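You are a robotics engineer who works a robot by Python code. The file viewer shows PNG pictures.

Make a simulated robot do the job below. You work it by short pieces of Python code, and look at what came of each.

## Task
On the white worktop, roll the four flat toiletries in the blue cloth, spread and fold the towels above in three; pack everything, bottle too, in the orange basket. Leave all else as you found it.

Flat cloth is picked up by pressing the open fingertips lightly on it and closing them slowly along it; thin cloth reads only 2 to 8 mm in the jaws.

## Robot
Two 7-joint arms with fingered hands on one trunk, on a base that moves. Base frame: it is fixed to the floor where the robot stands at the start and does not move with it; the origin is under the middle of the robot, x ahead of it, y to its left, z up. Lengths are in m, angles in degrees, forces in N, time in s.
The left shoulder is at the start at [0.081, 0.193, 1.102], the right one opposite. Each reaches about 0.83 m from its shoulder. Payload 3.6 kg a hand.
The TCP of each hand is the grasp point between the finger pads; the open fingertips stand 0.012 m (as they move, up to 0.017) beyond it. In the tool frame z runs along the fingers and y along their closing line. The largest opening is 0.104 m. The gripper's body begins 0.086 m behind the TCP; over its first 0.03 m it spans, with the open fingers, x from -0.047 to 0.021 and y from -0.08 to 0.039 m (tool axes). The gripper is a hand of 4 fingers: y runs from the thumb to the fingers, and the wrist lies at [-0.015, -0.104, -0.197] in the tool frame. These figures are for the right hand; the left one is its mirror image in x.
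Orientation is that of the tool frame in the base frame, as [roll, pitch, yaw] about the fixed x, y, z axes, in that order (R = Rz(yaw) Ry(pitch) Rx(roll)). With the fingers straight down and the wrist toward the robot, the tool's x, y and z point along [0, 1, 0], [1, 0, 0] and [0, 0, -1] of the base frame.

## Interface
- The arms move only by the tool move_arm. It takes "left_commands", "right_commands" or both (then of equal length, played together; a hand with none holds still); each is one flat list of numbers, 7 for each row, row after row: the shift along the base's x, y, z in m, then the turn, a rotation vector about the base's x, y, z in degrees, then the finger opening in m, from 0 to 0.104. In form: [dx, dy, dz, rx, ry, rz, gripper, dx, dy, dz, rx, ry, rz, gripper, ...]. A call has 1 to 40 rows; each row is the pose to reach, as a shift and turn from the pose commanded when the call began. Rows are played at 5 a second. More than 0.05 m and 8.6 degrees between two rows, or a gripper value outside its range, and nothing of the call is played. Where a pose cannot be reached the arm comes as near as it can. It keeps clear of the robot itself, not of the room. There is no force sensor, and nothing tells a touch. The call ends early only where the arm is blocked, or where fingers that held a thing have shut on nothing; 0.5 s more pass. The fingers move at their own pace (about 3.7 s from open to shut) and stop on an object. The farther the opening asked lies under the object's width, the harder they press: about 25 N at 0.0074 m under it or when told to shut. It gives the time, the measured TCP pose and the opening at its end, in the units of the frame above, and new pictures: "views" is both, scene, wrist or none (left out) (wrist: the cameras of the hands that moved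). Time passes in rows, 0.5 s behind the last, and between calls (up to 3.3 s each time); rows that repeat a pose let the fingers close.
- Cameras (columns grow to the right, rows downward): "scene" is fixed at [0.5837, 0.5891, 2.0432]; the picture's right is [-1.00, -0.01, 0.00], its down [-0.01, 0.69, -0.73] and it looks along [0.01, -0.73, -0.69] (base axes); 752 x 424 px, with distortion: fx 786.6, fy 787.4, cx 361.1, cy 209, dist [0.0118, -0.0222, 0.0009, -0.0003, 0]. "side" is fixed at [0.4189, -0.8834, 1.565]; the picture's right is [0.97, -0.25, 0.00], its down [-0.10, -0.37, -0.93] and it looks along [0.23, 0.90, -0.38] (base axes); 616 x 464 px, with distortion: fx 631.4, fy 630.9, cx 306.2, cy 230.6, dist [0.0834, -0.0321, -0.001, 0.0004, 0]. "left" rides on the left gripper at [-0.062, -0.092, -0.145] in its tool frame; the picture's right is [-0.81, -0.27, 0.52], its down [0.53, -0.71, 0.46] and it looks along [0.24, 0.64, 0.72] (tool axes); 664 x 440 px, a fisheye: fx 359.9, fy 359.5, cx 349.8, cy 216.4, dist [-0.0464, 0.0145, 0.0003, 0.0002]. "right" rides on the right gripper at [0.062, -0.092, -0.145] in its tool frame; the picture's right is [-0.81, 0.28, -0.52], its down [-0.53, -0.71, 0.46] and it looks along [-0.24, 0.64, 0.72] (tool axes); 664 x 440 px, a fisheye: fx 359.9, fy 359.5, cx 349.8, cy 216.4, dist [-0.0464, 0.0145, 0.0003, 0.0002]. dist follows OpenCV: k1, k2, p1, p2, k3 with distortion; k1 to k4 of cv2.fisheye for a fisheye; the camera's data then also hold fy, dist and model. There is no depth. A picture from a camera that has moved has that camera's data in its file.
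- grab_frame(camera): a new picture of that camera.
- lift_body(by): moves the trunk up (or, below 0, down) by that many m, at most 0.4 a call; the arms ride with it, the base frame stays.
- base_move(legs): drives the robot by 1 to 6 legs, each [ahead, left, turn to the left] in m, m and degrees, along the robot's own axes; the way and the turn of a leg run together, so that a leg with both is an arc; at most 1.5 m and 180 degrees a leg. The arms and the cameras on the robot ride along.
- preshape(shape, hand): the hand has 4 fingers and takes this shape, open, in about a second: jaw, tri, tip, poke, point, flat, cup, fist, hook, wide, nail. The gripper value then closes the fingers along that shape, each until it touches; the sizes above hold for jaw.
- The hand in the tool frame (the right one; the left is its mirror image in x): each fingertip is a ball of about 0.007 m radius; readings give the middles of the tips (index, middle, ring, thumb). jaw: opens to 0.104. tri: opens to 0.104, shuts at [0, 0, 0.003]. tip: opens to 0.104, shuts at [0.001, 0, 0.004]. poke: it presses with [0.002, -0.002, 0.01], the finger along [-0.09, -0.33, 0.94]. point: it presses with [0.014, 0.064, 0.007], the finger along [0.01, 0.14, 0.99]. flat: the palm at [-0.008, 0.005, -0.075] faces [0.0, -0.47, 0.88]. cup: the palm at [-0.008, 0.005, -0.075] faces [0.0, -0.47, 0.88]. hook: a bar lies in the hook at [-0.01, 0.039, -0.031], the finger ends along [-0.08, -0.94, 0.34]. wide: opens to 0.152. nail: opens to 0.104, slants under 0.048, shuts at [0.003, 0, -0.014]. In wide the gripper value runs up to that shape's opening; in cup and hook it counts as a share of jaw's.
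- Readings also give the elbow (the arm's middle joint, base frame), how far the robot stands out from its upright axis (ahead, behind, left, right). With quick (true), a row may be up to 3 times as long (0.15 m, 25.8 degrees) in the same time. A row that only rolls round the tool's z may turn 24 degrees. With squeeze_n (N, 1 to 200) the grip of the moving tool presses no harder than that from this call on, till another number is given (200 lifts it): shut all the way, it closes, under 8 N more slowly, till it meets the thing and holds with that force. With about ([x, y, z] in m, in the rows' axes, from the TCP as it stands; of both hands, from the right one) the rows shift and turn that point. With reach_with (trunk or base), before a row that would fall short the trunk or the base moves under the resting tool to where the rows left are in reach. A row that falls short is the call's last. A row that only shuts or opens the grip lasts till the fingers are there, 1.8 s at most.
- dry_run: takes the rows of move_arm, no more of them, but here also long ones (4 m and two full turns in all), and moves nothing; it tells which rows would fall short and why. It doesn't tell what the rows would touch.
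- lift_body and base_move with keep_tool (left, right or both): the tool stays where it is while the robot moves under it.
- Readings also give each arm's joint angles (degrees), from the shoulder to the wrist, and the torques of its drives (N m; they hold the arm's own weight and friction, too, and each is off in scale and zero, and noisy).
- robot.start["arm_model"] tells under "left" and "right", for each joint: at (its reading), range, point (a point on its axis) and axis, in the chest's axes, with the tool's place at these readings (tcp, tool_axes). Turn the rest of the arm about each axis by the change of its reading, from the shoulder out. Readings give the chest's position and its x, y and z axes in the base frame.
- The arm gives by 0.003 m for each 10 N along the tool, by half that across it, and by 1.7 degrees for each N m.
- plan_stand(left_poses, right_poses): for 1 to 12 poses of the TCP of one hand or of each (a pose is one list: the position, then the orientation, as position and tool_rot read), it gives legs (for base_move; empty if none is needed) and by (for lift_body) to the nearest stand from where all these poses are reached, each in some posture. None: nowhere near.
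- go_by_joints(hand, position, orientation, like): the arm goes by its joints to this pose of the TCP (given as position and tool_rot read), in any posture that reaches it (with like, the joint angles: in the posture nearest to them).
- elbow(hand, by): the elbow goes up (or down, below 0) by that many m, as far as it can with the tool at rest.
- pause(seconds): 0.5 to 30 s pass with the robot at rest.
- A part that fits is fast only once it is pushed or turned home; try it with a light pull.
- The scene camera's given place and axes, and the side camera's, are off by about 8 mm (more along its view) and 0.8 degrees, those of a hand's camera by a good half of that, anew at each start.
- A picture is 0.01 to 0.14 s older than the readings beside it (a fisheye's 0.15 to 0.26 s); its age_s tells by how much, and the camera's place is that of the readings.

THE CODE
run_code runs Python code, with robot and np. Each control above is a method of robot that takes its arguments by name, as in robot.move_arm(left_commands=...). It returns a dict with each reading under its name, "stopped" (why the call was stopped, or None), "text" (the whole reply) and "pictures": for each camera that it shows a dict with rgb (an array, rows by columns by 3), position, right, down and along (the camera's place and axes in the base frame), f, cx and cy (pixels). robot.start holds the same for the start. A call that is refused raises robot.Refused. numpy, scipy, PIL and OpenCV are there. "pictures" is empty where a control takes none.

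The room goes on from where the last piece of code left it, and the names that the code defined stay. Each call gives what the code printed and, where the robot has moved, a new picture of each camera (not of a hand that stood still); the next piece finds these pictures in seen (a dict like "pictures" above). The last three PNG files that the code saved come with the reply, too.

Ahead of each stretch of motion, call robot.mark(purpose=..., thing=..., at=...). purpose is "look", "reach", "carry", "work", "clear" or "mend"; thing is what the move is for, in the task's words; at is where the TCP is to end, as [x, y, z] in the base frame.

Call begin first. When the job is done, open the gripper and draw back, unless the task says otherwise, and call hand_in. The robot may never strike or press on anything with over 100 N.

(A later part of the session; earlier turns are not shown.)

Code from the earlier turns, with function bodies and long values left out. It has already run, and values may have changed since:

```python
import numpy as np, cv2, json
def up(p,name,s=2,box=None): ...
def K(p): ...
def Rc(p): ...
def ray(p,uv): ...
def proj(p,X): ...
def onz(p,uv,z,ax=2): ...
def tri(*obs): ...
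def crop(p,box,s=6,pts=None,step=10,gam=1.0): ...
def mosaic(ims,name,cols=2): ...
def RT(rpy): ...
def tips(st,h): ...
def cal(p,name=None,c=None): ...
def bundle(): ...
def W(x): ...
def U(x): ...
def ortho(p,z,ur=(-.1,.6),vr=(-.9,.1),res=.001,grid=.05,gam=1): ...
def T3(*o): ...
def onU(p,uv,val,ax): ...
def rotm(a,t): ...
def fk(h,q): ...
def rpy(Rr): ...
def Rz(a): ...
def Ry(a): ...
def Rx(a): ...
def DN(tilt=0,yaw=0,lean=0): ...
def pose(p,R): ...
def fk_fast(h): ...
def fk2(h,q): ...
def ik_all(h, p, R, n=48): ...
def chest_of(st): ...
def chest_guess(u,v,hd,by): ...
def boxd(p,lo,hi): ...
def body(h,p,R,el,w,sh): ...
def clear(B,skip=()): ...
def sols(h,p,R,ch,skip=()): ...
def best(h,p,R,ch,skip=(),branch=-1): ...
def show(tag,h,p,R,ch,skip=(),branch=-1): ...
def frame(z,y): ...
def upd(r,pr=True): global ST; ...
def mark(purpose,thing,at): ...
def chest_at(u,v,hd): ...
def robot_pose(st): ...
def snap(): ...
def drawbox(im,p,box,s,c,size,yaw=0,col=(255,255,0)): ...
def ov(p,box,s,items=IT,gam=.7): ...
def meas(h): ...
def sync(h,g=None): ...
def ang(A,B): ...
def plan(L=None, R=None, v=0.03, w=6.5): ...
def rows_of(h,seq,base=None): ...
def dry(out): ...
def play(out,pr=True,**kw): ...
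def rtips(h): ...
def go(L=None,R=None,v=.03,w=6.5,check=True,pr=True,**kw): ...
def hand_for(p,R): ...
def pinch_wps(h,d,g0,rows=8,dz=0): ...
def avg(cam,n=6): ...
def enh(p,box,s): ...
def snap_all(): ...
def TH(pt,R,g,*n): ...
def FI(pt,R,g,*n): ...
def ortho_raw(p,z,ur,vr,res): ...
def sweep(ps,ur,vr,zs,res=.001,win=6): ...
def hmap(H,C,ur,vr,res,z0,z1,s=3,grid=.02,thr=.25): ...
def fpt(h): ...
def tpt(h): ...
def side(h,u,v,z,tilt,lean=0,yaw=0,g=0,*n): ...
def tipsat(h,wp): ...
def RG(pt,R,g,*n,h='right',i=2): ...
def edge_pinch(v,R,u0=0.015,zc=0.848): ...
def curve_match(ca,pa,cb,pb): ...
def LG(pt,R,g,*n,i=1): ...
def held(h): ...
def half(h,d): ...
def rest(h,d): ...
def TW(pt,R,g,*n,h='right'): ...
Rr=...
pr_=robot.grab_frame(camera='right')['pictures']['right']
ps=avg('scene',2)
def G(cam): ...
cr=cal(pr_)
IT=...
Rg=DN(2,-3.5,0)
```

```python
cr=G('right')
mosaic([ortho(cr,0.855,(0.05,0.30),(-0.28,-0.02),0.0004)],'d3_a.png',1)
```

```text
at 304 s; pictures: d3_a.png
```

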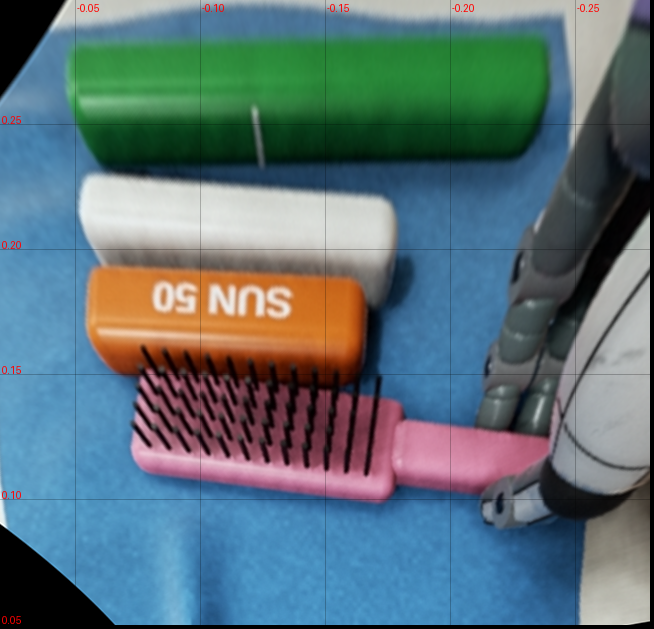

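```python
mark('carry','hairbrush (toiletry)',(0.123,-0.184,0.8555))
R2=DN(2,3.3,0)
go(None,[((0.119,-0.218,0.863),DN(2,1,0),0.0,2),((0.123,-0.188,0.863),R2,0.0,3),((0.123,-0.184,0.8558),R2,0.0,2),((0.123,-0.184,0.8558),R2,0.029,1)],pr=False)
mark('reach','toothpaste (toiletry)',(0.19,-0.205,0.895))
go(None,[((0.123,-0.186,0.88),R2,0.029,2),((0.185,-0.205,0.892),DN(0,40,0),0.012)])
cr=G('right'); ps=cal(avg('scene',2))
print(np.round(rtips('right'),4))
mosaic([ortho(cr,0.858,(0.05,0.30),(-0.28,0.0),0.0005),ortho(ps,0.858,(0.05,0.30),(-0.28,0.0),0.0005)],'d4_a.png',2)
```

```text
right joints allow a turn about the tool's z of : [40.0, -70.0]
right joints allow a turn about the tool's z of : [150.0, -180.0]
left [-0.013  -0.0299  0.8527] z [ 0.71 -0.15 -0.68] y [ 0.67 -0.14  0.73] open 0.0038 q [48, 54, -121, 121, -79, -91, 118] el [-0.15  0.26  1.07]
right [ 0.1854 -0.205   0.8915] z [ 0. -0. -1.] y [0.76 0.65 0.  ] open 0.0162 q [80, 39, -86, 106, 44, -51, 35] el [-0.02 -0.54  1.14]
scene 1.2830857754583167
[[ 0.1905 -0.1931  0.8893]
 [ 0.2032 -0.2039  0.8878]
 [ 0.2139 -0.2173  0.8924]
 [ 0.179  -0.2094  0.891 ]]
at 309 s; pictures: scene, right, side, d4_a.png
```

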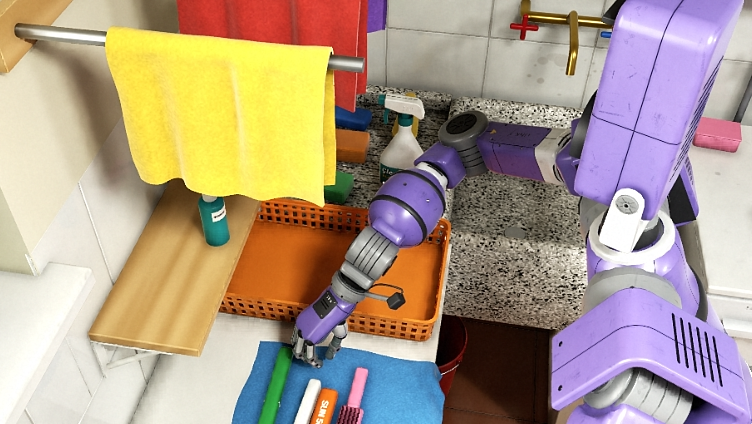

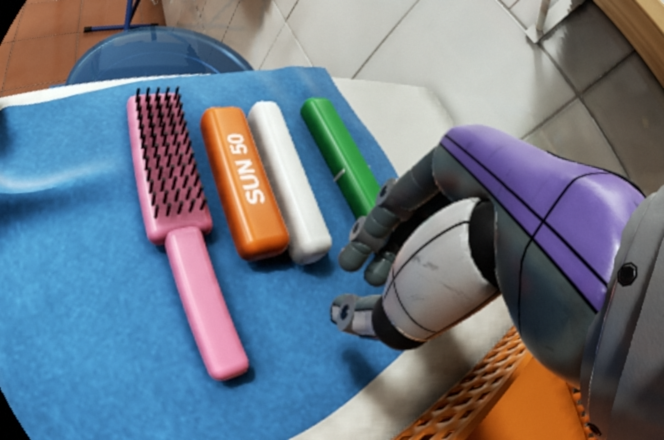

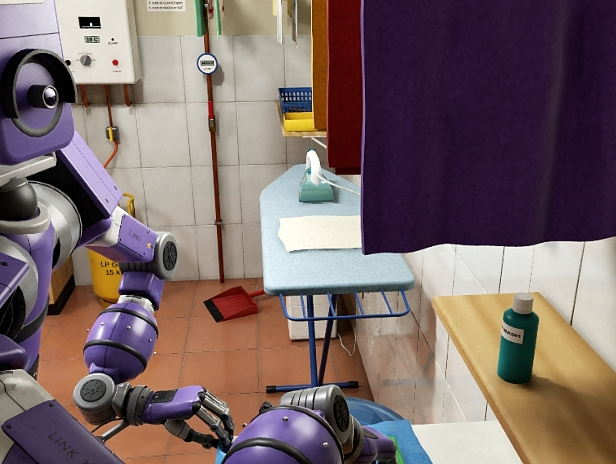

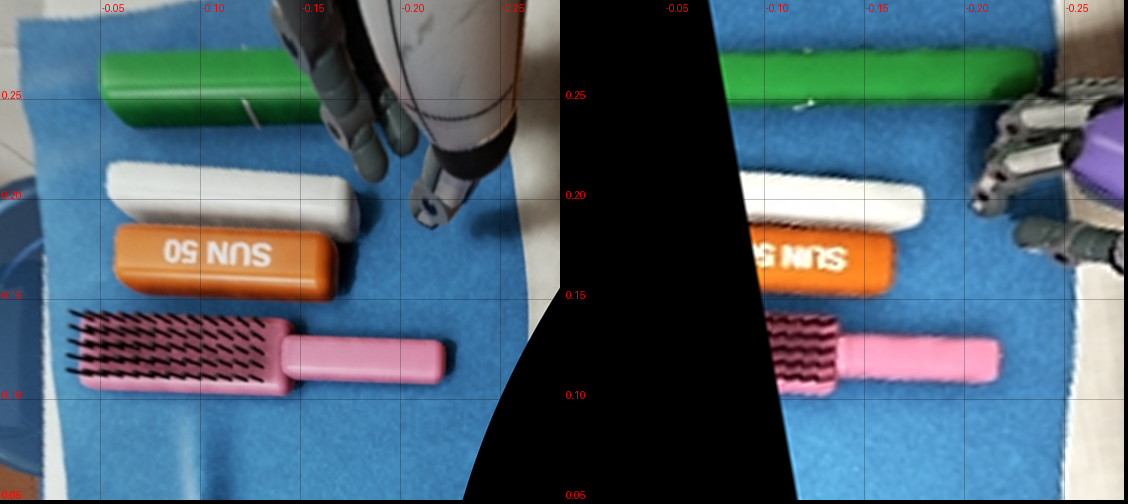

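```python
print(meas('right'))
Rp=DN(0,55,0)
print(np.round(tipsat('right',TW((0.199,-0.190,0.855),Rp,0.012,0)) if False else 0,4))
import inspect
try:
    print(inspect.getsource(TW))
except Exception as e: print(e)
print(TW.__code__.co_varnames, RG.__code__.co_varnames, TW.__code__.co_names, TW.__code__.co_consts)
print(np.round(rtips('right'),4))
w=RG((0.199,-0.190,0.855),Rp,0.012,i=0); print(w[0]); print(np.round(tipsat('right',w),4))
```

```text
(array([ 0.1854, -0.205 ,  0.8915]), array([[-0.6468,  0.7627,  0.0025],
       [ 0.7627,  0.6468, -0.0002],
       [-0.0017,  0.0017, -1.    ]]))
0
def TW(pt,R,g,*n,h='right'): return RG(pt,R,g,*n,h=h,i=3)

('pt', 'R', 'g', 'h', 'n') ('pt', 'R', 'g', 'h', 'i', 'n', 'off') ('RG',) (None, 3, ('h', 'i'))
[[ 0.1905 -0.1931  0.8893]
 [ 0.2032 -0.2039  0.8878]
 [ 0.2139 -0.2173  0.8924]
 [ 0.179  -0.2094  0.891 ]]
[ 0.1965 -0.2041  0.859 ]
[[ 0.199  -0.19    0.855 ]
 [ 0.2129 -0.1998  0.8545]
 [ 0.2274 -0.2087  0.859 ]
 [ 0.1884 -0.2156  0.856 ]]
at 309 s; pictures: none, as the robot has not moved
```

```python
mark('work','toothpaste (toiletry)',RG((0.200,-0.149,0.855),Rp,0.016,i=0)[0])
go(None,[RG((0.198,-0.192,0.872),DN(0,52,0),0.016,i=0),RG((0.198,-0.190,0.855),Rp,0.016,2,i=0),RG((0.200,-0.149,0.855),Rp,0.016,5,i=0)])
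print(np.round(rtips('right'),4))
cr=G('right'); ps=cal(avg('scene',2))
mosaic([ortho(cr,0.858,(0.05,0.30),(-0.28,0.0),0.0005),ortho(ps,0.858,(0.05,0.30),(-0.28,0.0),0.0005)],'d5_a.png',2)
```

```text
right joints allow a turn about the tool's z of : [170.0, -100.0]
left [-0.0129 -0.0299  0.8529] z [ 0.71 -0.15 -0.68] y [ 0.67 -0.14  0.73] open 0.0038 q [48, 54, -121, 121, -79, -91, 118] el [-0.15  0.26  1.07]
right [ 0.1963 -0.1643  0.8586] z [ 0. -0. -1.] y [0.58 0.82 0.  ] open 0.0159 q [80, 31, -89, 93, 57, -42, 13] el [ 0.   -0.5   1.13]
[[ 0.2004 -0.1487  0.8546]
 [ 0.2138 -0.1583  0.8553]
 [ 0.2284 -0.1677  0.8586]
 [ 0.187  -0.1767  0.8558]]
scene 1.2819431202328382
at 311 s; pictures: scene, right, side, d5_a.png
```

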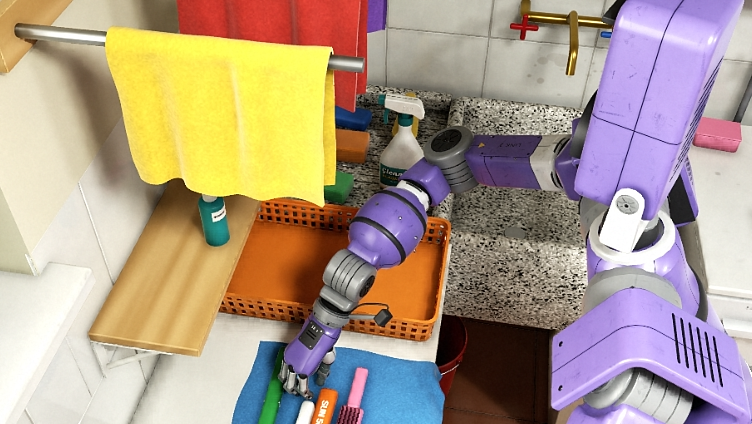

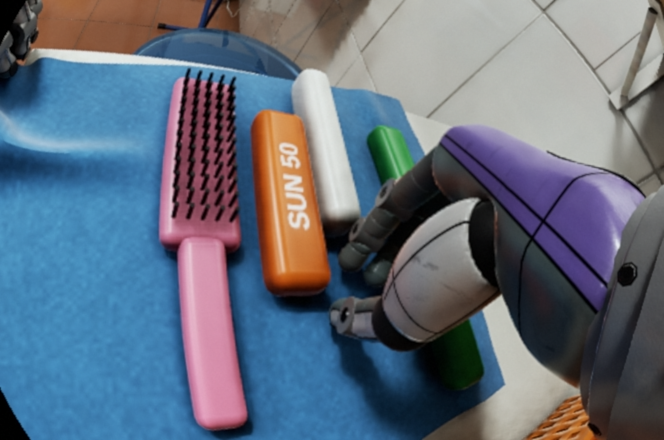

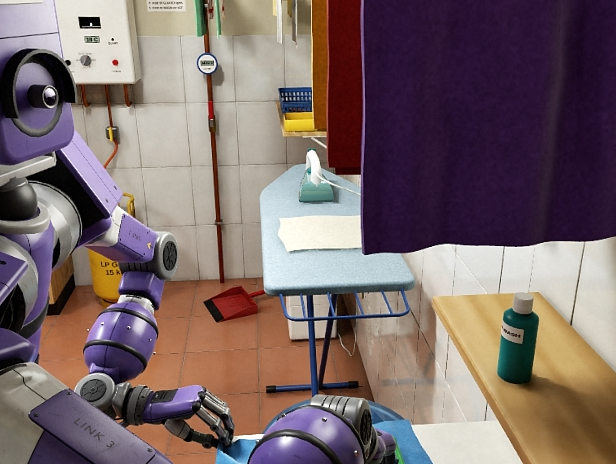

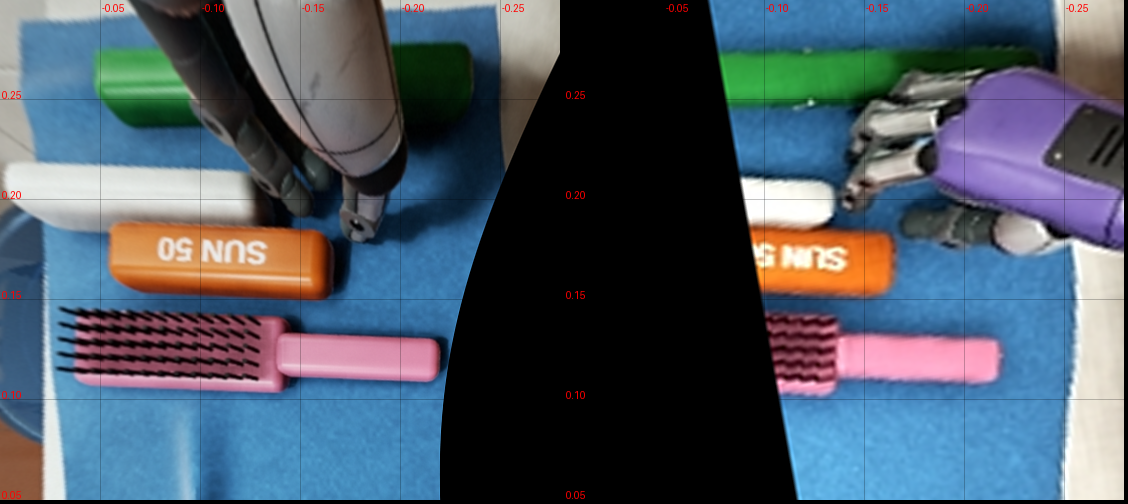

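```python
mark('reach','sun cream (toiletry)',(0.170,-0.150,0.859))
R0=DN(0,0,0)
go(None,[((0.194,-0.170,0.884),DN(0,42,0),0.03,2),((0.176,-0.152,0.886),DN(0,4,0),0.046),((0.173,-0.1505,0.872),R0,0.046,2),((0.173,-0.1505,0.859),R0,0.046,2)],w=8,pr=False)
print(np.round(rtips('right'),4))
go(None,[((0.171,-0.1505,0.859),R0,0.04,1),((0.171,-0.1505,0.859),R0,0.0,1)],squeeze_n=10)
print(np.round(rtips('right'),4))
cr=G('right'); ps=cal(avg('scene',2))
mosaic([ortho(cr,0.858,(0.05,0.30),(-0.28,0.0),0.0005),ortho(ps,0.858,(0.05,0.30),(-0.28,0.0),0.0005)],'d6_a.png',2)
```

```text
right joints allow a turn about the tool's z of : [130.0, -170.0]
[[ 0.2034 -0.1435  0.8548]
 [ 0.2038 -0.1609  0.8544]
 [ 0.2026 -0.1768  0.8588]
 [ 0.1431 -0.15    0.8557]]
right joints allow a turn about the tool's z of : [130.0, -180.0]
left [-0.0129 -0.0299  0.8529] z [ 0.71 -0.15 -0.68] y [ 0.67 -0.14  0.73] open 0.0038 q [48, 54, -121, 121, -79, -91, 118] el [-0.15  0.26  1.07]
right [ 0.1712 -0.1502  0.8591] z [ 0.  0. -1.] y [1. 0. 0.] open 0.0304 q [68, 21, -82, 103, 16, -84, 80] el [-0.01 -0.44  1.07]
[[ 0.1935 -0.1443  0.8546]
 [ 0.1937 -0.1609  0.8552]
 [ 0.1902 -0.1777  0.8584]
 [ 0.151  -0.1508  0.8573]]
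scene 1.2903138799678844
at 315 s; pictures: scene, right, side, d6_a.png
```

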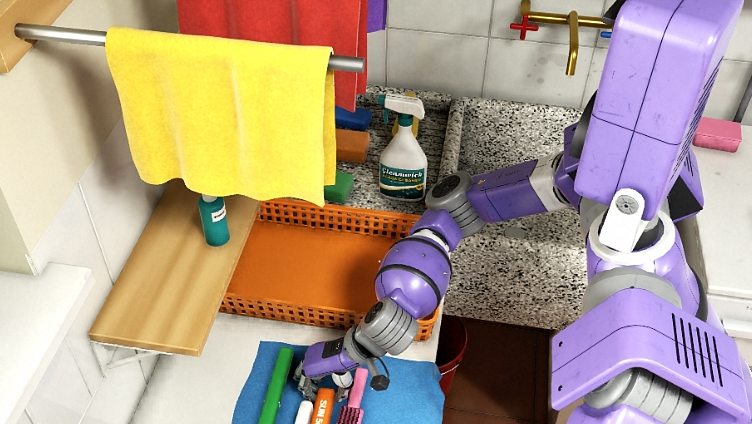

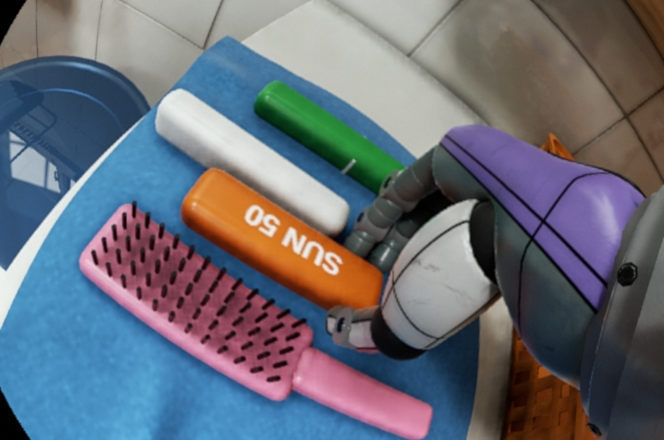

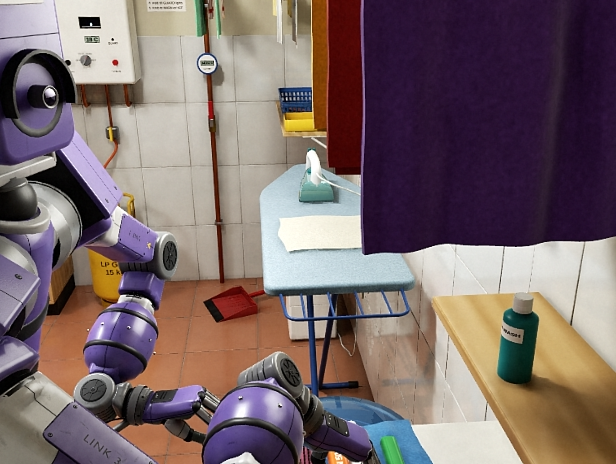

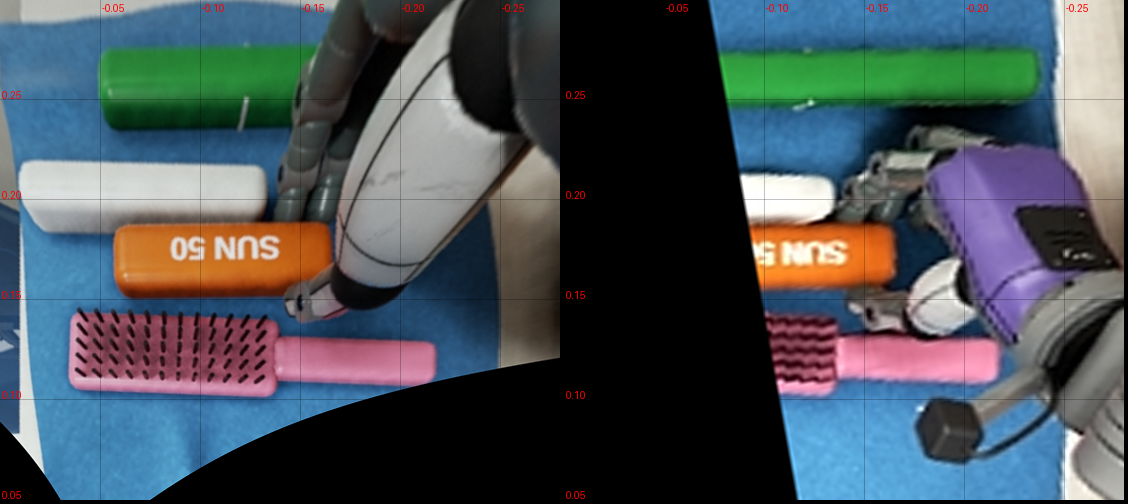

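```python
mark('carry','sun cream (toiletry)',(0.149,-0.234,0.859))
go(None,[((0.171,-0.160,0.862),R0,0.0,2),((0.169,-0.228,0.862),R0,0.0,5),((0.163,-0.2345,0.862),R0,0.0,2),((0.149,-0.2345,0.8605),DN(0,1.5,0),0.0,3),((0.1485,-0.2345,0.859),DN(0,1.5,0),0.0,1)])
print(np.round(rtips('right'),4))
cr=G('right'); ps=cal(avg('scene',2))
mosaic([ortho(cr,0.858,(0.05,0.30),(-0.28,0.0),0.0005),ortho(ps,0.858,(0.05,0.30),(-0.28,0.0),0.0005)],'d7_a.png',2)
```

```text
right joints allow a turn about the tool's z of : [50.0, -230.0]
left [-0.0129 -0.03    0.8529] z [ 0.71 -0.15 -0.68] y [ 0.67 -0.14  0.73] open 0.0038 q [48, 54, -121, 121, -79, -91, 118] el [-0.15  0.26  1.07]
right [ 0.1489 -0.2348  0.8593] z [ 0.    0.01 -1.  ] y [1.   0.02 0.  ] open 0.031 q [67, 37, -82, 115, 16, -79, 79] el [-0.05 -0.53  1.08]
[[ 0.1711 -0.2284  0.8548]
 [ 0.1721 -0.2459  0.8561]
 [ 0.1666 -0.2627  0.8595]
 [ 0.1289 -0.2337  0.8571]]
scene 1.2857641676702796
at 318 s; pictures: scene, right, side, d7_a.png
```

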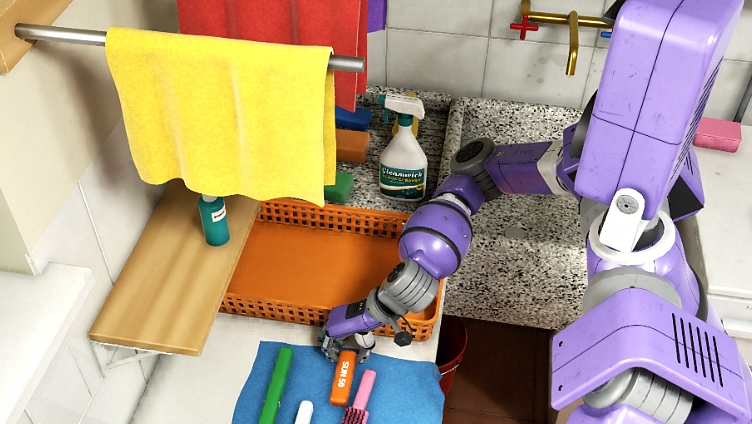

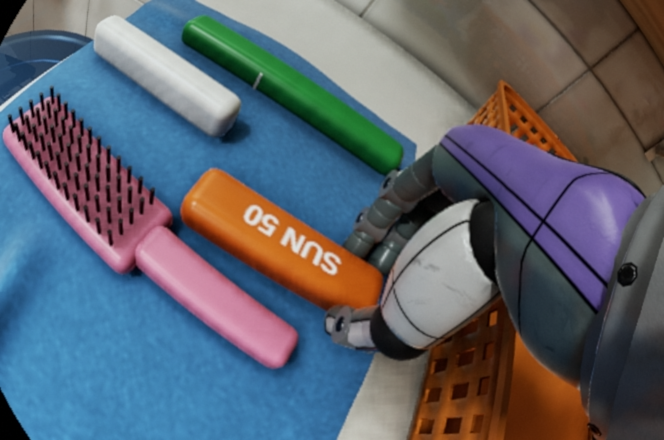

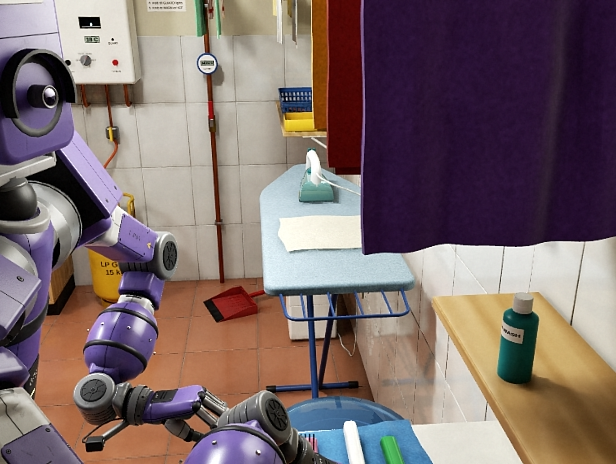

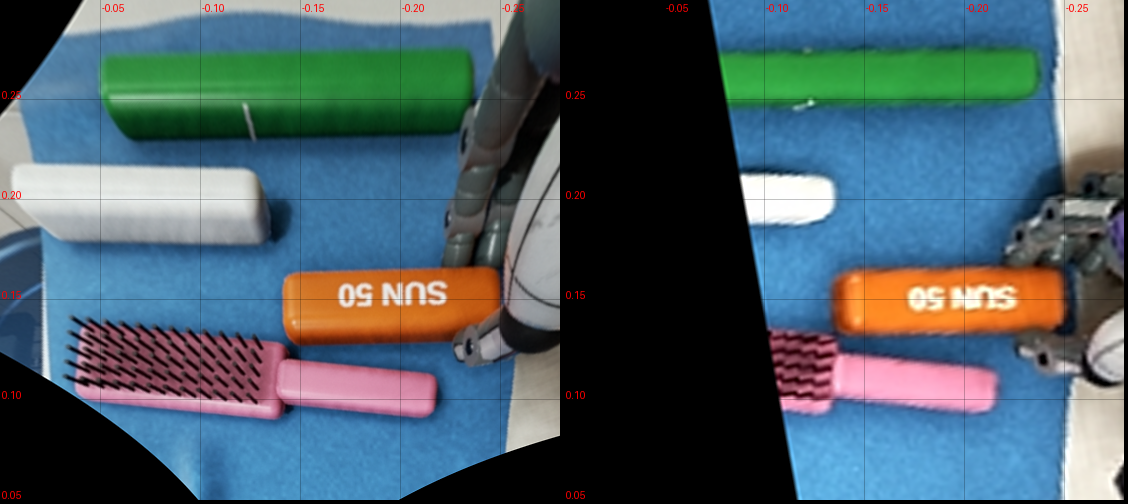

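```python
R1=DN(0,1.5,0)
mark('clear','sun cream (toiletry)',(0.152,-0.235,0.89))
Rt=DN(-18,0,0)
A=[((0.1485,-0.2375,0.859),R1,0.0,1),((0.1485,-0.2375,0.859),R1,0.042,1)]
go(None,A,pr=False)
B=[((0.151,-0.2375,0.888),R1,0.05,2),((0.165,-0.15,0.905),DN(-10,0,0),0.075,5),FI((0.228,-0.064,0.880),Rt,0.10,5),FI((0.226,-0.062,0.8515),Rt,0.10,3)]
mark('reach','toothpaste (toiletry)',B[-1][0])
go(None,B)
print(np.round(rtips('right'),4))
cr=G('right')
mosaic([ortho(cr,0.858,(0.05,0.30),(-0.28,0.03),0.0005)],'d8_a.png',2)
```

```text
right joints allow a turn about the tool's z of : [100.0, -230.0]
right joints allow a turn about the tool's z of : [50.0, -100.0]
left [-0.0129 -0.0299  0.853 ] z [ 0.71 -0.15 -0.68] y [ 0.67 -0.14  0.73] open 0.0038 q [47, 54, -121, 120, -79, -91, 118] el [-0.15  0.26  1.07]
right [ 0.1736 -0.0621  0.8737] z [-0.31 -0.   -0.95] y [ 0.95  0.   -0.31] open 0.0943 q [75, 2, -77, 78, 38, -87, 71] el [ 0.02 -0.34  1.09]
[[ 0.2272 -0.056   0.8528]
 [ 0.2276 -0.0732  0.8521]
 [ 0.2279 -0.0898  0.8567]
 [ 0.1177 -0.0624  0.8891]]
at 322 s; pictures: scene, right, side, d8_a.png
```

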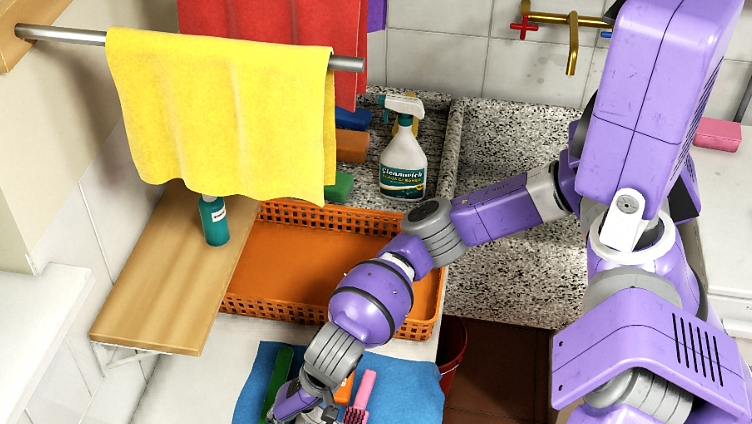

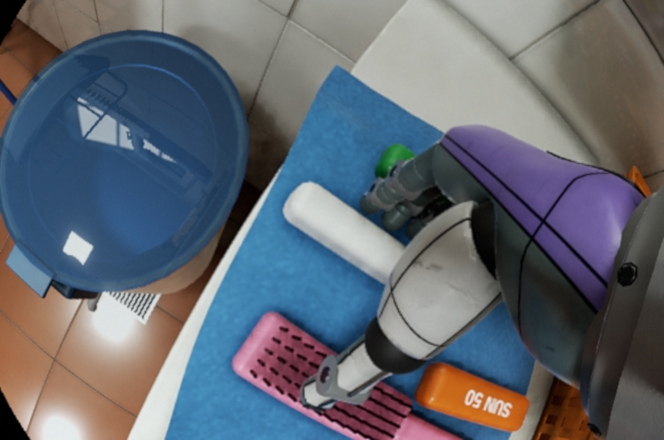

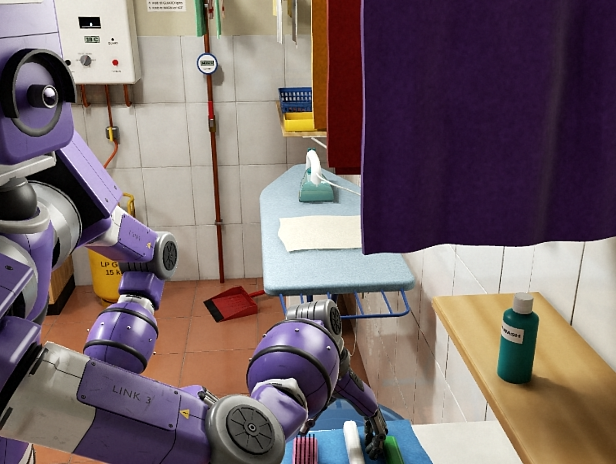

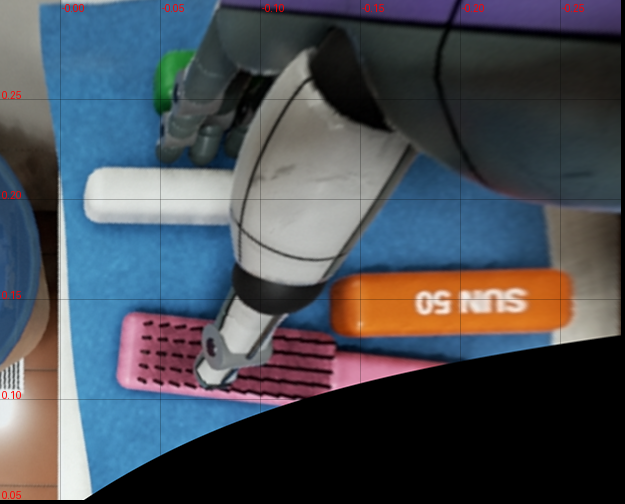

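```python
mark('work','toothpaste (toiletry)',(0.1365,-0.075,0.855))
C=[FI((0.218,-0.062,0.8512),Rt,0.098,1),FI((0.194,-0.071,0.8512),Rt,0.098,4),FI((0.189,-0.073,0.8515),DN(0,0,0),0.088,5),
   ((0.1375,-0.075,0.8555),R0,0.07,3),((0.1365,-0.075,0.8555),R0,0.05,3),((0.1365,-0.075,0.8555),R0,0.05,2)]
go(None,C,squeeze_n=8)
print(np.round(rtips('right'),4))
cr=G('right'); ps=cal(avg('scene',2))
mosaic([ortho(cr,0.858,(0.05,0.30),(-0.28,0.03),0.0005),ortho(ps,0.858,(0.05,0.30),(-0.28,0.0),0.0005)],'d9_a.png',2)
```

```text
right joints allow a turn about the tool's z of : [100.0, -80.0]
left [-0.0129 -0.0299  0.8529] z [ 0.71 -0.15 -0.68] y [ 0.67 -0.14  0.73] open 0.0038 q [47, 53, -121, 120, -79, -91, 118] el [-0.15  0.26  1.07]
right [ 0.1363 -0.0748  0.8556] z [-0. -0. -1.] y [ 1.  0. -0.] open 0.0577 q [70, 8, -88, 97, 15, -90, 87] el [-0.   -0.38  1.07]
[[ 0.175  -0.0685  0.8512]
 [ 0.1732 -0.0861  0.8512]
 [ 0.1714 -0.1019  0.8559]
 [ 0.1008 -0.075   0.8527]]
scene 1.291178450756055
at 334 s; pictures: scene, right, side, d9_a.png
```

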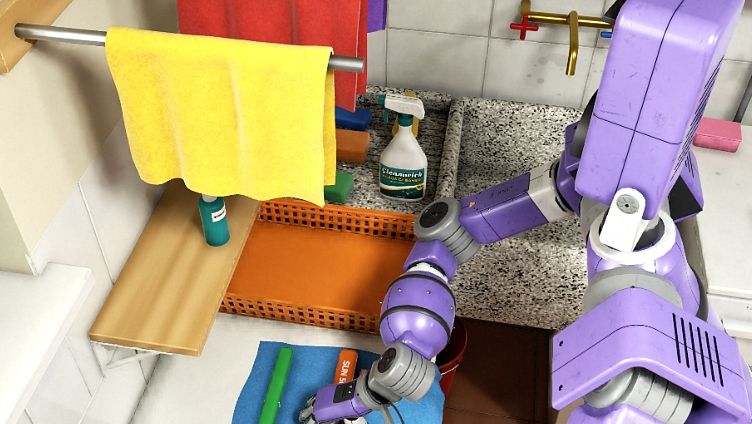

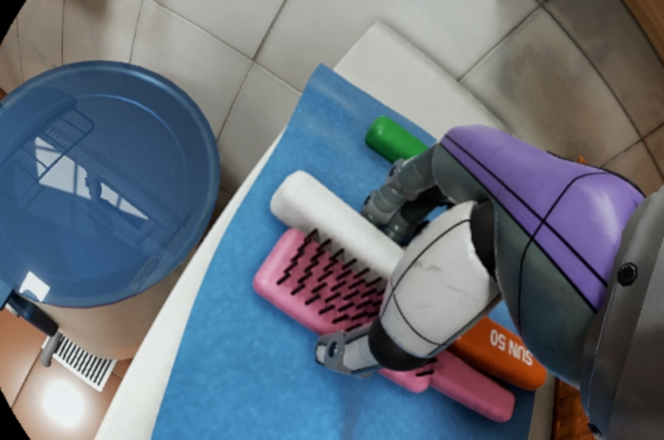

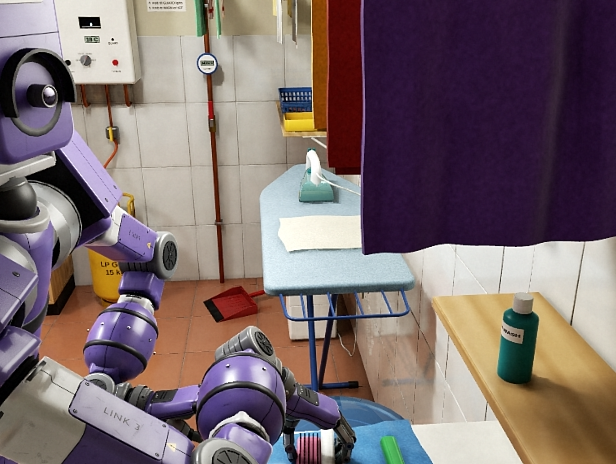

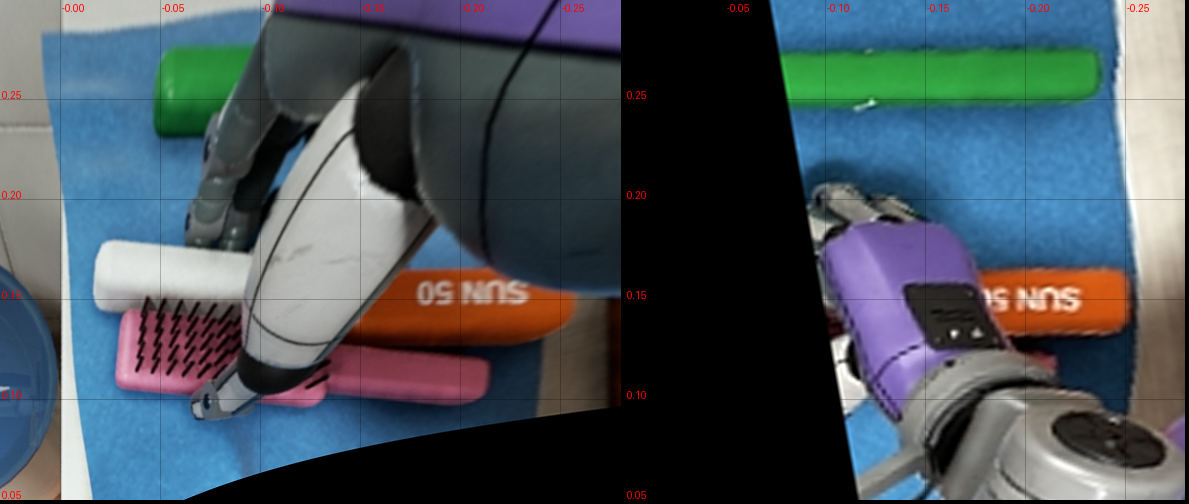

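```python
Rq=DN(0,3,0)
go(None,[((0.137,-0.076,0.8565),Rq,0.05,2),((0.137,-0.076,0.8565),Rq,0.068,1)],pr=False)
mark('reach','toothbrush case (toiletry)',(0.263,-0.139,0.857))
go(None,[((0.138,-0.078,0.892),Rq,0.068,2),((0.22,-0.125,0.90),DN(0,1,0),0.054),((0.262,-0.139,0.885),DN(0,0.5,0),0.046,3),((0.263,-0.139,0.857),DN(0,0.5,0),0.044,3),((0.263,-0.139,0.857),DN(0,0.5,0),0.0,1)],squeeze_n=10)
print(np.round(rtips('right'),4))
```

```text
right joints allow a turn about the tool's z of : [100.0, -70.0]
right joints allow a turn about the tool's z of : [70.0, -100.0]
left [-0.0129 -0.0299  0.8529] z [ 0.71 -0.15 -0.68] y [ 0.67 -0.14  0.73] open 0.0038 q [47, 54, -121, 120, -79, -91, 118] el [-0.15  0.26  1.07]
right [ 0.2632 -0.1392  0.8571] z [ 0. -0. -1.] y [1.   0.01 0.  ] open 0.022 q [76, 13, -82, 80, 23, -71, 72] el [ 0.02 -0.4   1.1 ]
[[ 0.2795 -0.1332  0.8531]
 [ 0.2796 -0.1507  0.8523]
 [ 0.2775 -0.167   0.8573]
 [ 0.2422 -0.1377  0.8538]]
at 342 s; pictures: scene, right, side
```

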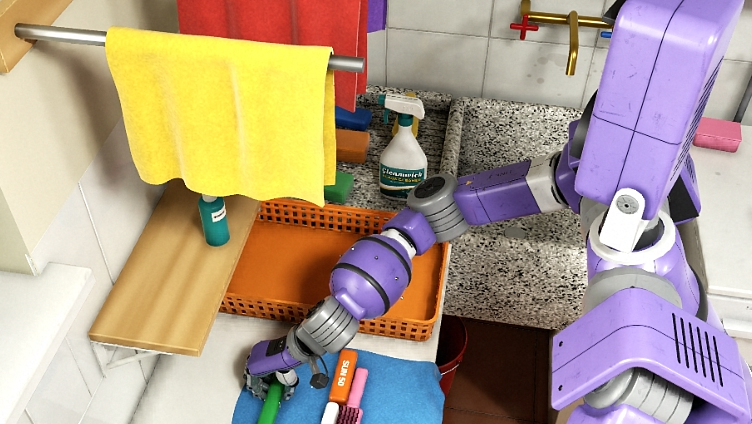

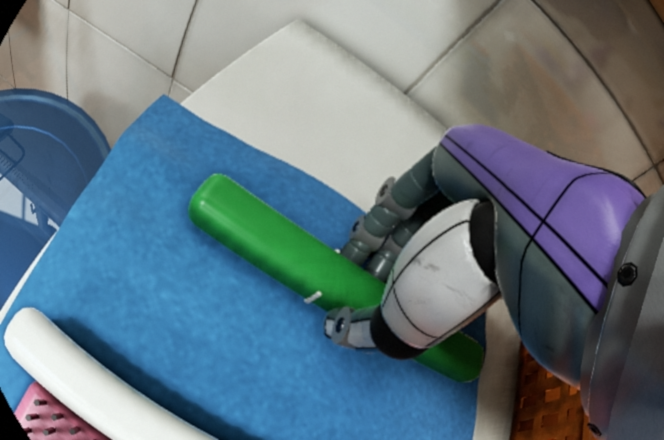

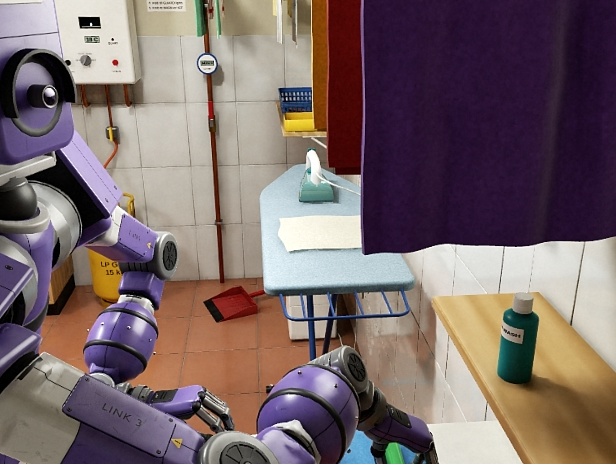

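```python
mark('carry','toothbrush case (toiletry)',(0.135,-0.114,0.8855))
Rg=DN(0,0.5,0)
go(None,[((0.26,-0.138,0.885),Rg,0.0,2),((0.225,-0.13,0.905),Rg,0.0,2),((0.15,-0.116,0.905),Rg,0.0,3),((0.135,-0.114,0.897),Rg,0.0,2)])
cr=G('right'); ps=cal(avg('scene',1))
IT={'green':([0.133,-0.118,0.8935],[0.026,0.19,0.023],0)}
mosaic([ortho(cr,0.87,(0.05,0.25),(-0.28,0.03),0.0005),ortho(ps,0.87,(0.05,0.25),(-0.28,0.0),0.0005)],'d10_a.png',2)
mosaic([ov(cr,(120,120,560,440),2,IT)],'d10_b.png',1)
```

```text
right joints allow a turn about the tool's z of : [90.0, -230.0]
left [-0.0128 -0.0299  0.8529] z [ 0.71 -0.15 -0.68] y [ 0.67 -0.14  0.73] open 0.0038 q [47, 54, -121, 120, -79, -91, 118] el [-0.15  0.26  1.07]
right [ 0.1354 -0.1136  0.8965] z [ 0. -0. -1.] y [1.   0.01 0.  ] open 0.0209 q [73, 16, -86, 109, 19, -94, 86] el [ 0.01 -0.42  1.08]
scene 0.0
at 344 s; pictures: scene, right, side, d10_a.png, d10_b.png
```

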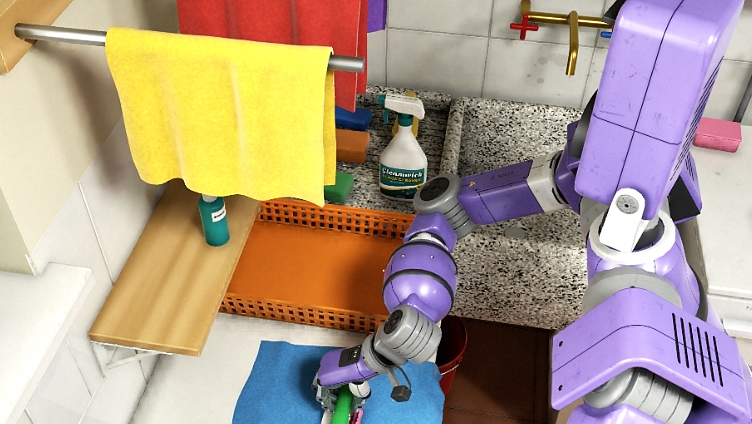

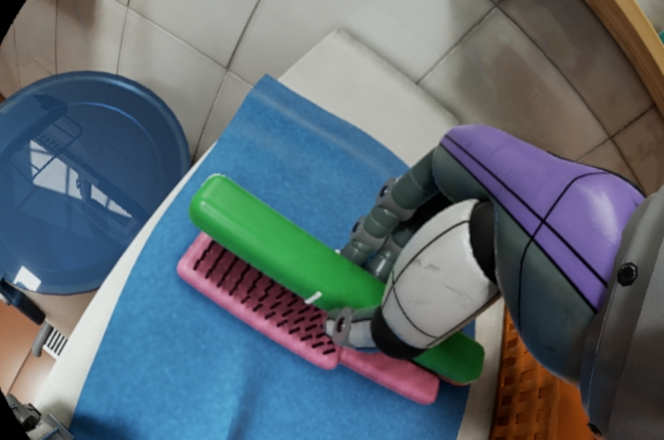

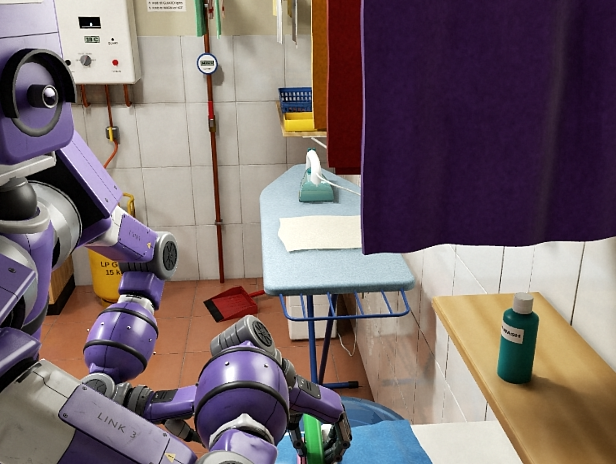

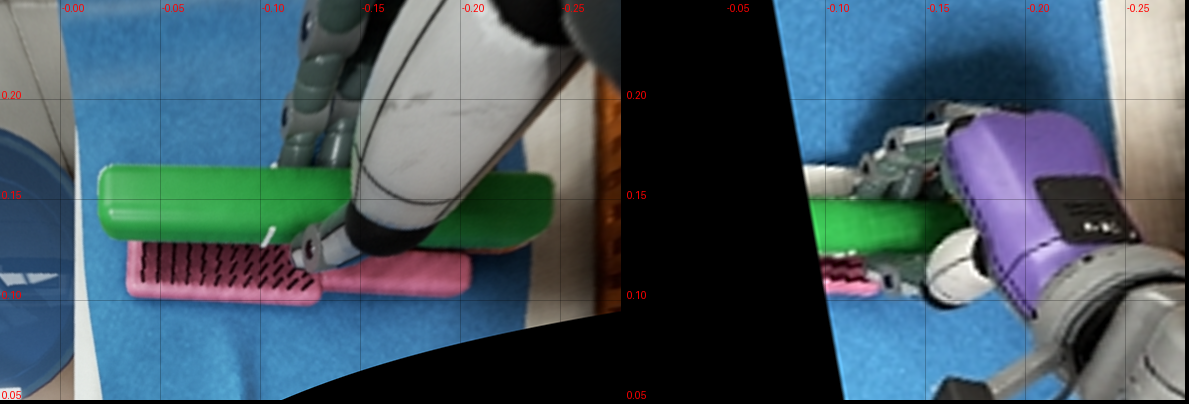

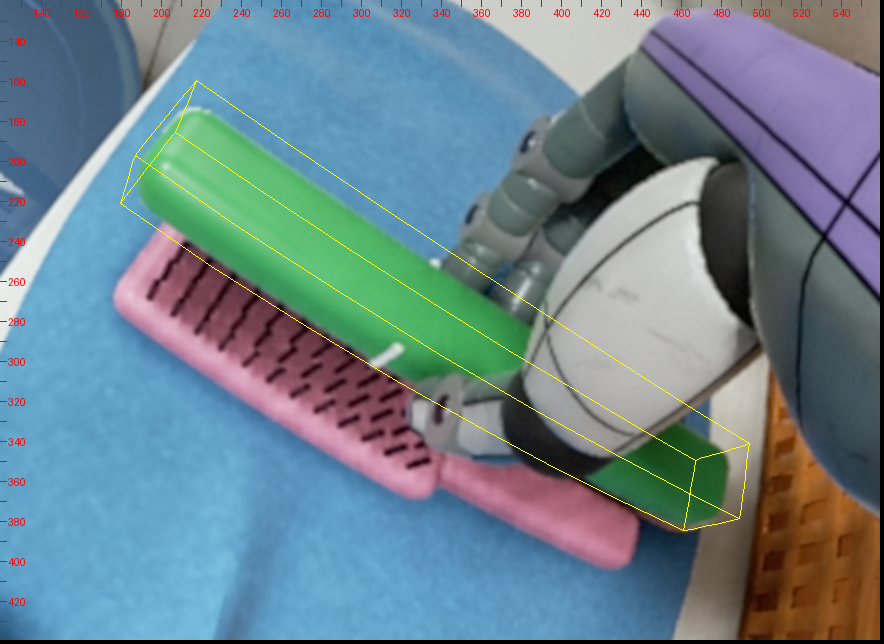

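```python
go(None,[((0.1335,-0.110,0.889),Rg,0.0,2),((0.133,-0.110,0.8848),Rg,0.0,2),((0.133,-0.110,0.8848),Rg,0.036,1)],pr=False)
mark('clear','toothbrush case (toiletry)',(0.07,-0.195,0.925))
D=[((0.133,-0.111,0.918),DN(2,0,0),0.04,3),((0.115,-0.17,0.925),DN(14,4,0),0.04),((0.07,-0.205,0.915),DN(36,8,0),0.04)]
go(None,D)
cr=G('right'); ps=cal(avg('scene',1))
mosaic([ortho(cr,0.843,(-0.08,0.25),(-0.30,0.03),0.0006),ortho(ps,0.843,(-0.08,0.35),(-0.30,0.0),0.0006)],'d11_a.png',2)
```

```text
right joints allow a turn about the tool's z of : [100.0, -230.0]
right joints allow a turn about the tool's z of : [90.0, -130.0]
left [-0.0129 -0.03    0.853 ] z [ 0.71 -0.15 -0.68] y [ 0.67 -0.14  0.73] open 0.0038 q [48, 54, -121, 121, -79, -91, 118] el [-0.15  0.26  1.07]
right [ 0.0703 -0.2047  0.9155] z [ 0.58  0.08 -0.81] y [0.8  0.11 0.59] open 0.0386 q [65, 36, -112, 132, -40, -96, 98] el [-0.06 -0.52  1.07]
scene 0.0
at 349 s; pictures: scene, right, side, d11_a.png
```

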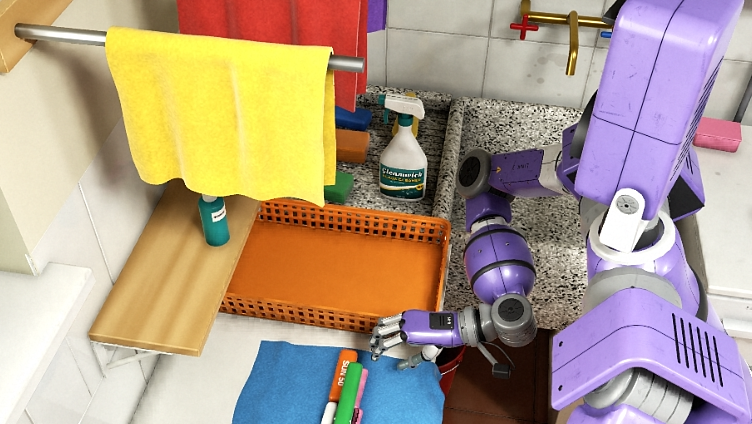

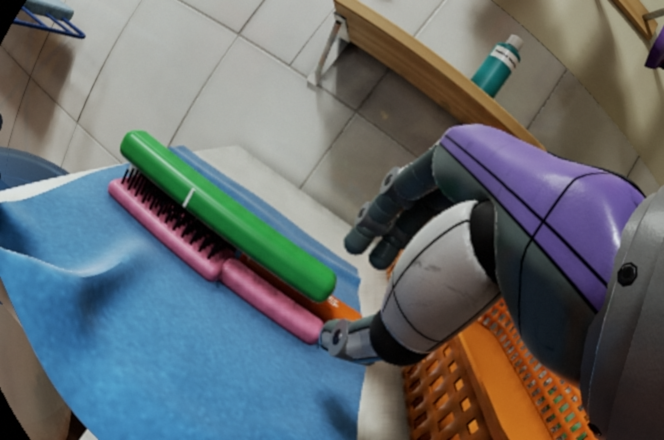

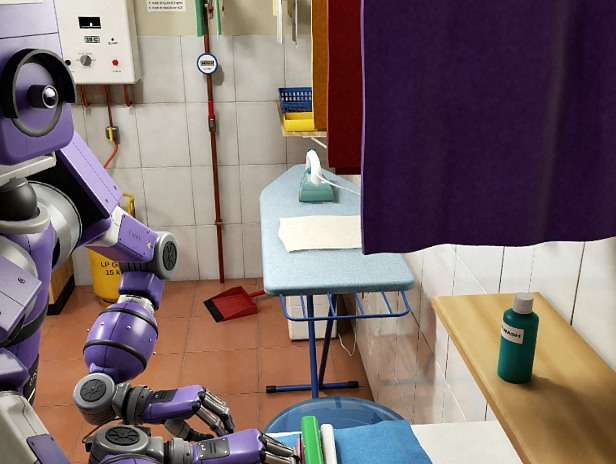

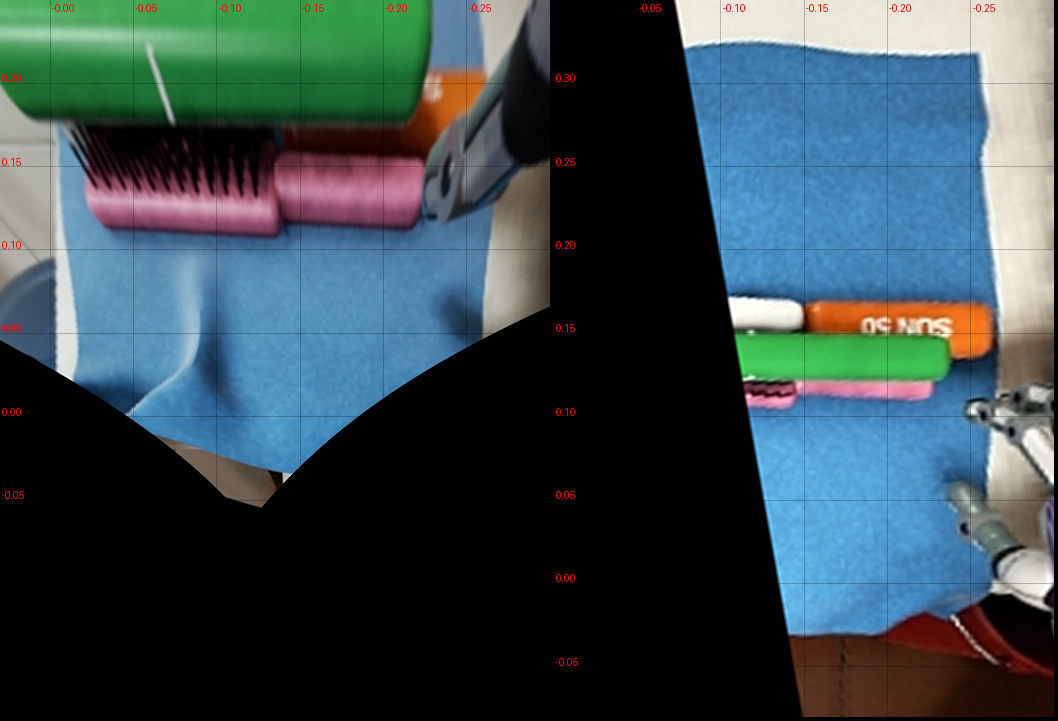

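```python
Re=DN(50,10,0)
E=[((0.0,-0.207,0.905),DN(48,13,0),0.052),((-0.02,-0.207,0.885),DN(50,13,0),0.055,2),((-0.022,-0.207,0.852),DN(50,12,0),0.055,3),FI((0.004,-0.205,0.862),Re,0.042,3)]
for w in E: print(np.round(w[0],4),np.round(tipsat('right',w)[[1,3]],4).tolist())
print(dry(plan(None,E)))
```

```text
[ 0.    -0.207  0.905] [[0.0272, -0.212, 0.9265], [-0.02, -0.2116, 0.8777]]
[-0.02  -0.207  0.885] [[0.0074, -0.212, 0.9085], [-0.04, -0.2116, 0.8559]]
[-0.022 -0.207  0.852] [[0.0054, -0.2124, 0.8755], [-0.0421, -0.2113, 0.8229]]
[-0.0172 -0.2087  0.8433] [[0.0058, -0.2159, 0.8618], [-0.0333, -0.2116, 0.8191]]
every row is in reach
right fingertips at the last pose, as now bent (base frame): [[0.482, -0.193, 0.861], [0.482, -0.21, 0.861], [0.48, -0.227, 0.865], [0.446, -0.199, 0.82]]
at 349 s; pictures: scene, side
```

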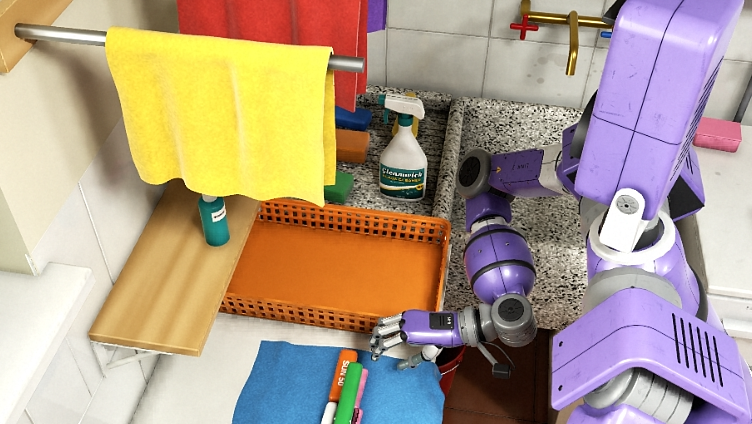

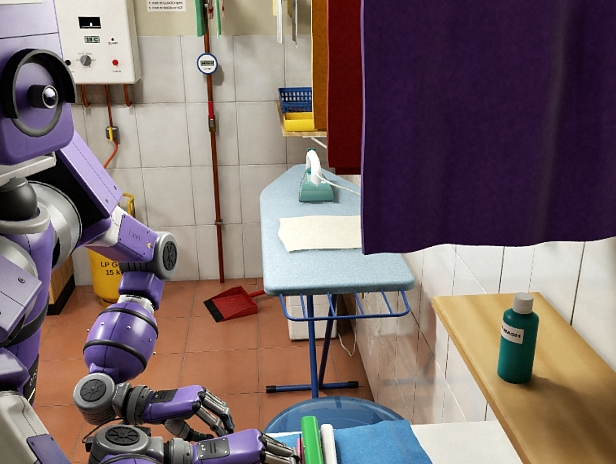

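```python
mark('reach','blue cloth',E[-1][0])
go(None,E)
cr=G('right'); cl=G('left')
print(np.round(rtips('right'),4))
mosaic([crop(cr,(200,170,480,440),3),crop(cl,(440,40,664,260),3)],'d12_a.png',2)
```

```text
right joints allow a turn about the tool's z of : [70.0, -260.0]
left [-0.0129 -0.0299  0.8529] z [ 0.71 -0.15 -0.68] y [ 0.67 -0.14  0.73] open 0.0038 q [47, 54, -121, 120, -79, -91, 118] el [-0.15  0.26  1.07]
right [-0.0176 -0.2083  0.8434] z [ 0.75  0.13 -0.64] y [0.63 0.11 0.77] open 0.0426 q [42, 34, -116, 112, -76, -97, 108] el [-0.15 -0.51  1.01]
[[ 0.0015 -0.1987  0.8619]
 [ 0.0059 -0.2153  0.8622]
 [ 0.0054 -0.231   0.8657]
 [-0.0333 -0.2114  0.8196]]
at 351 s; pictures: scene, right, side, d12_a.png
```

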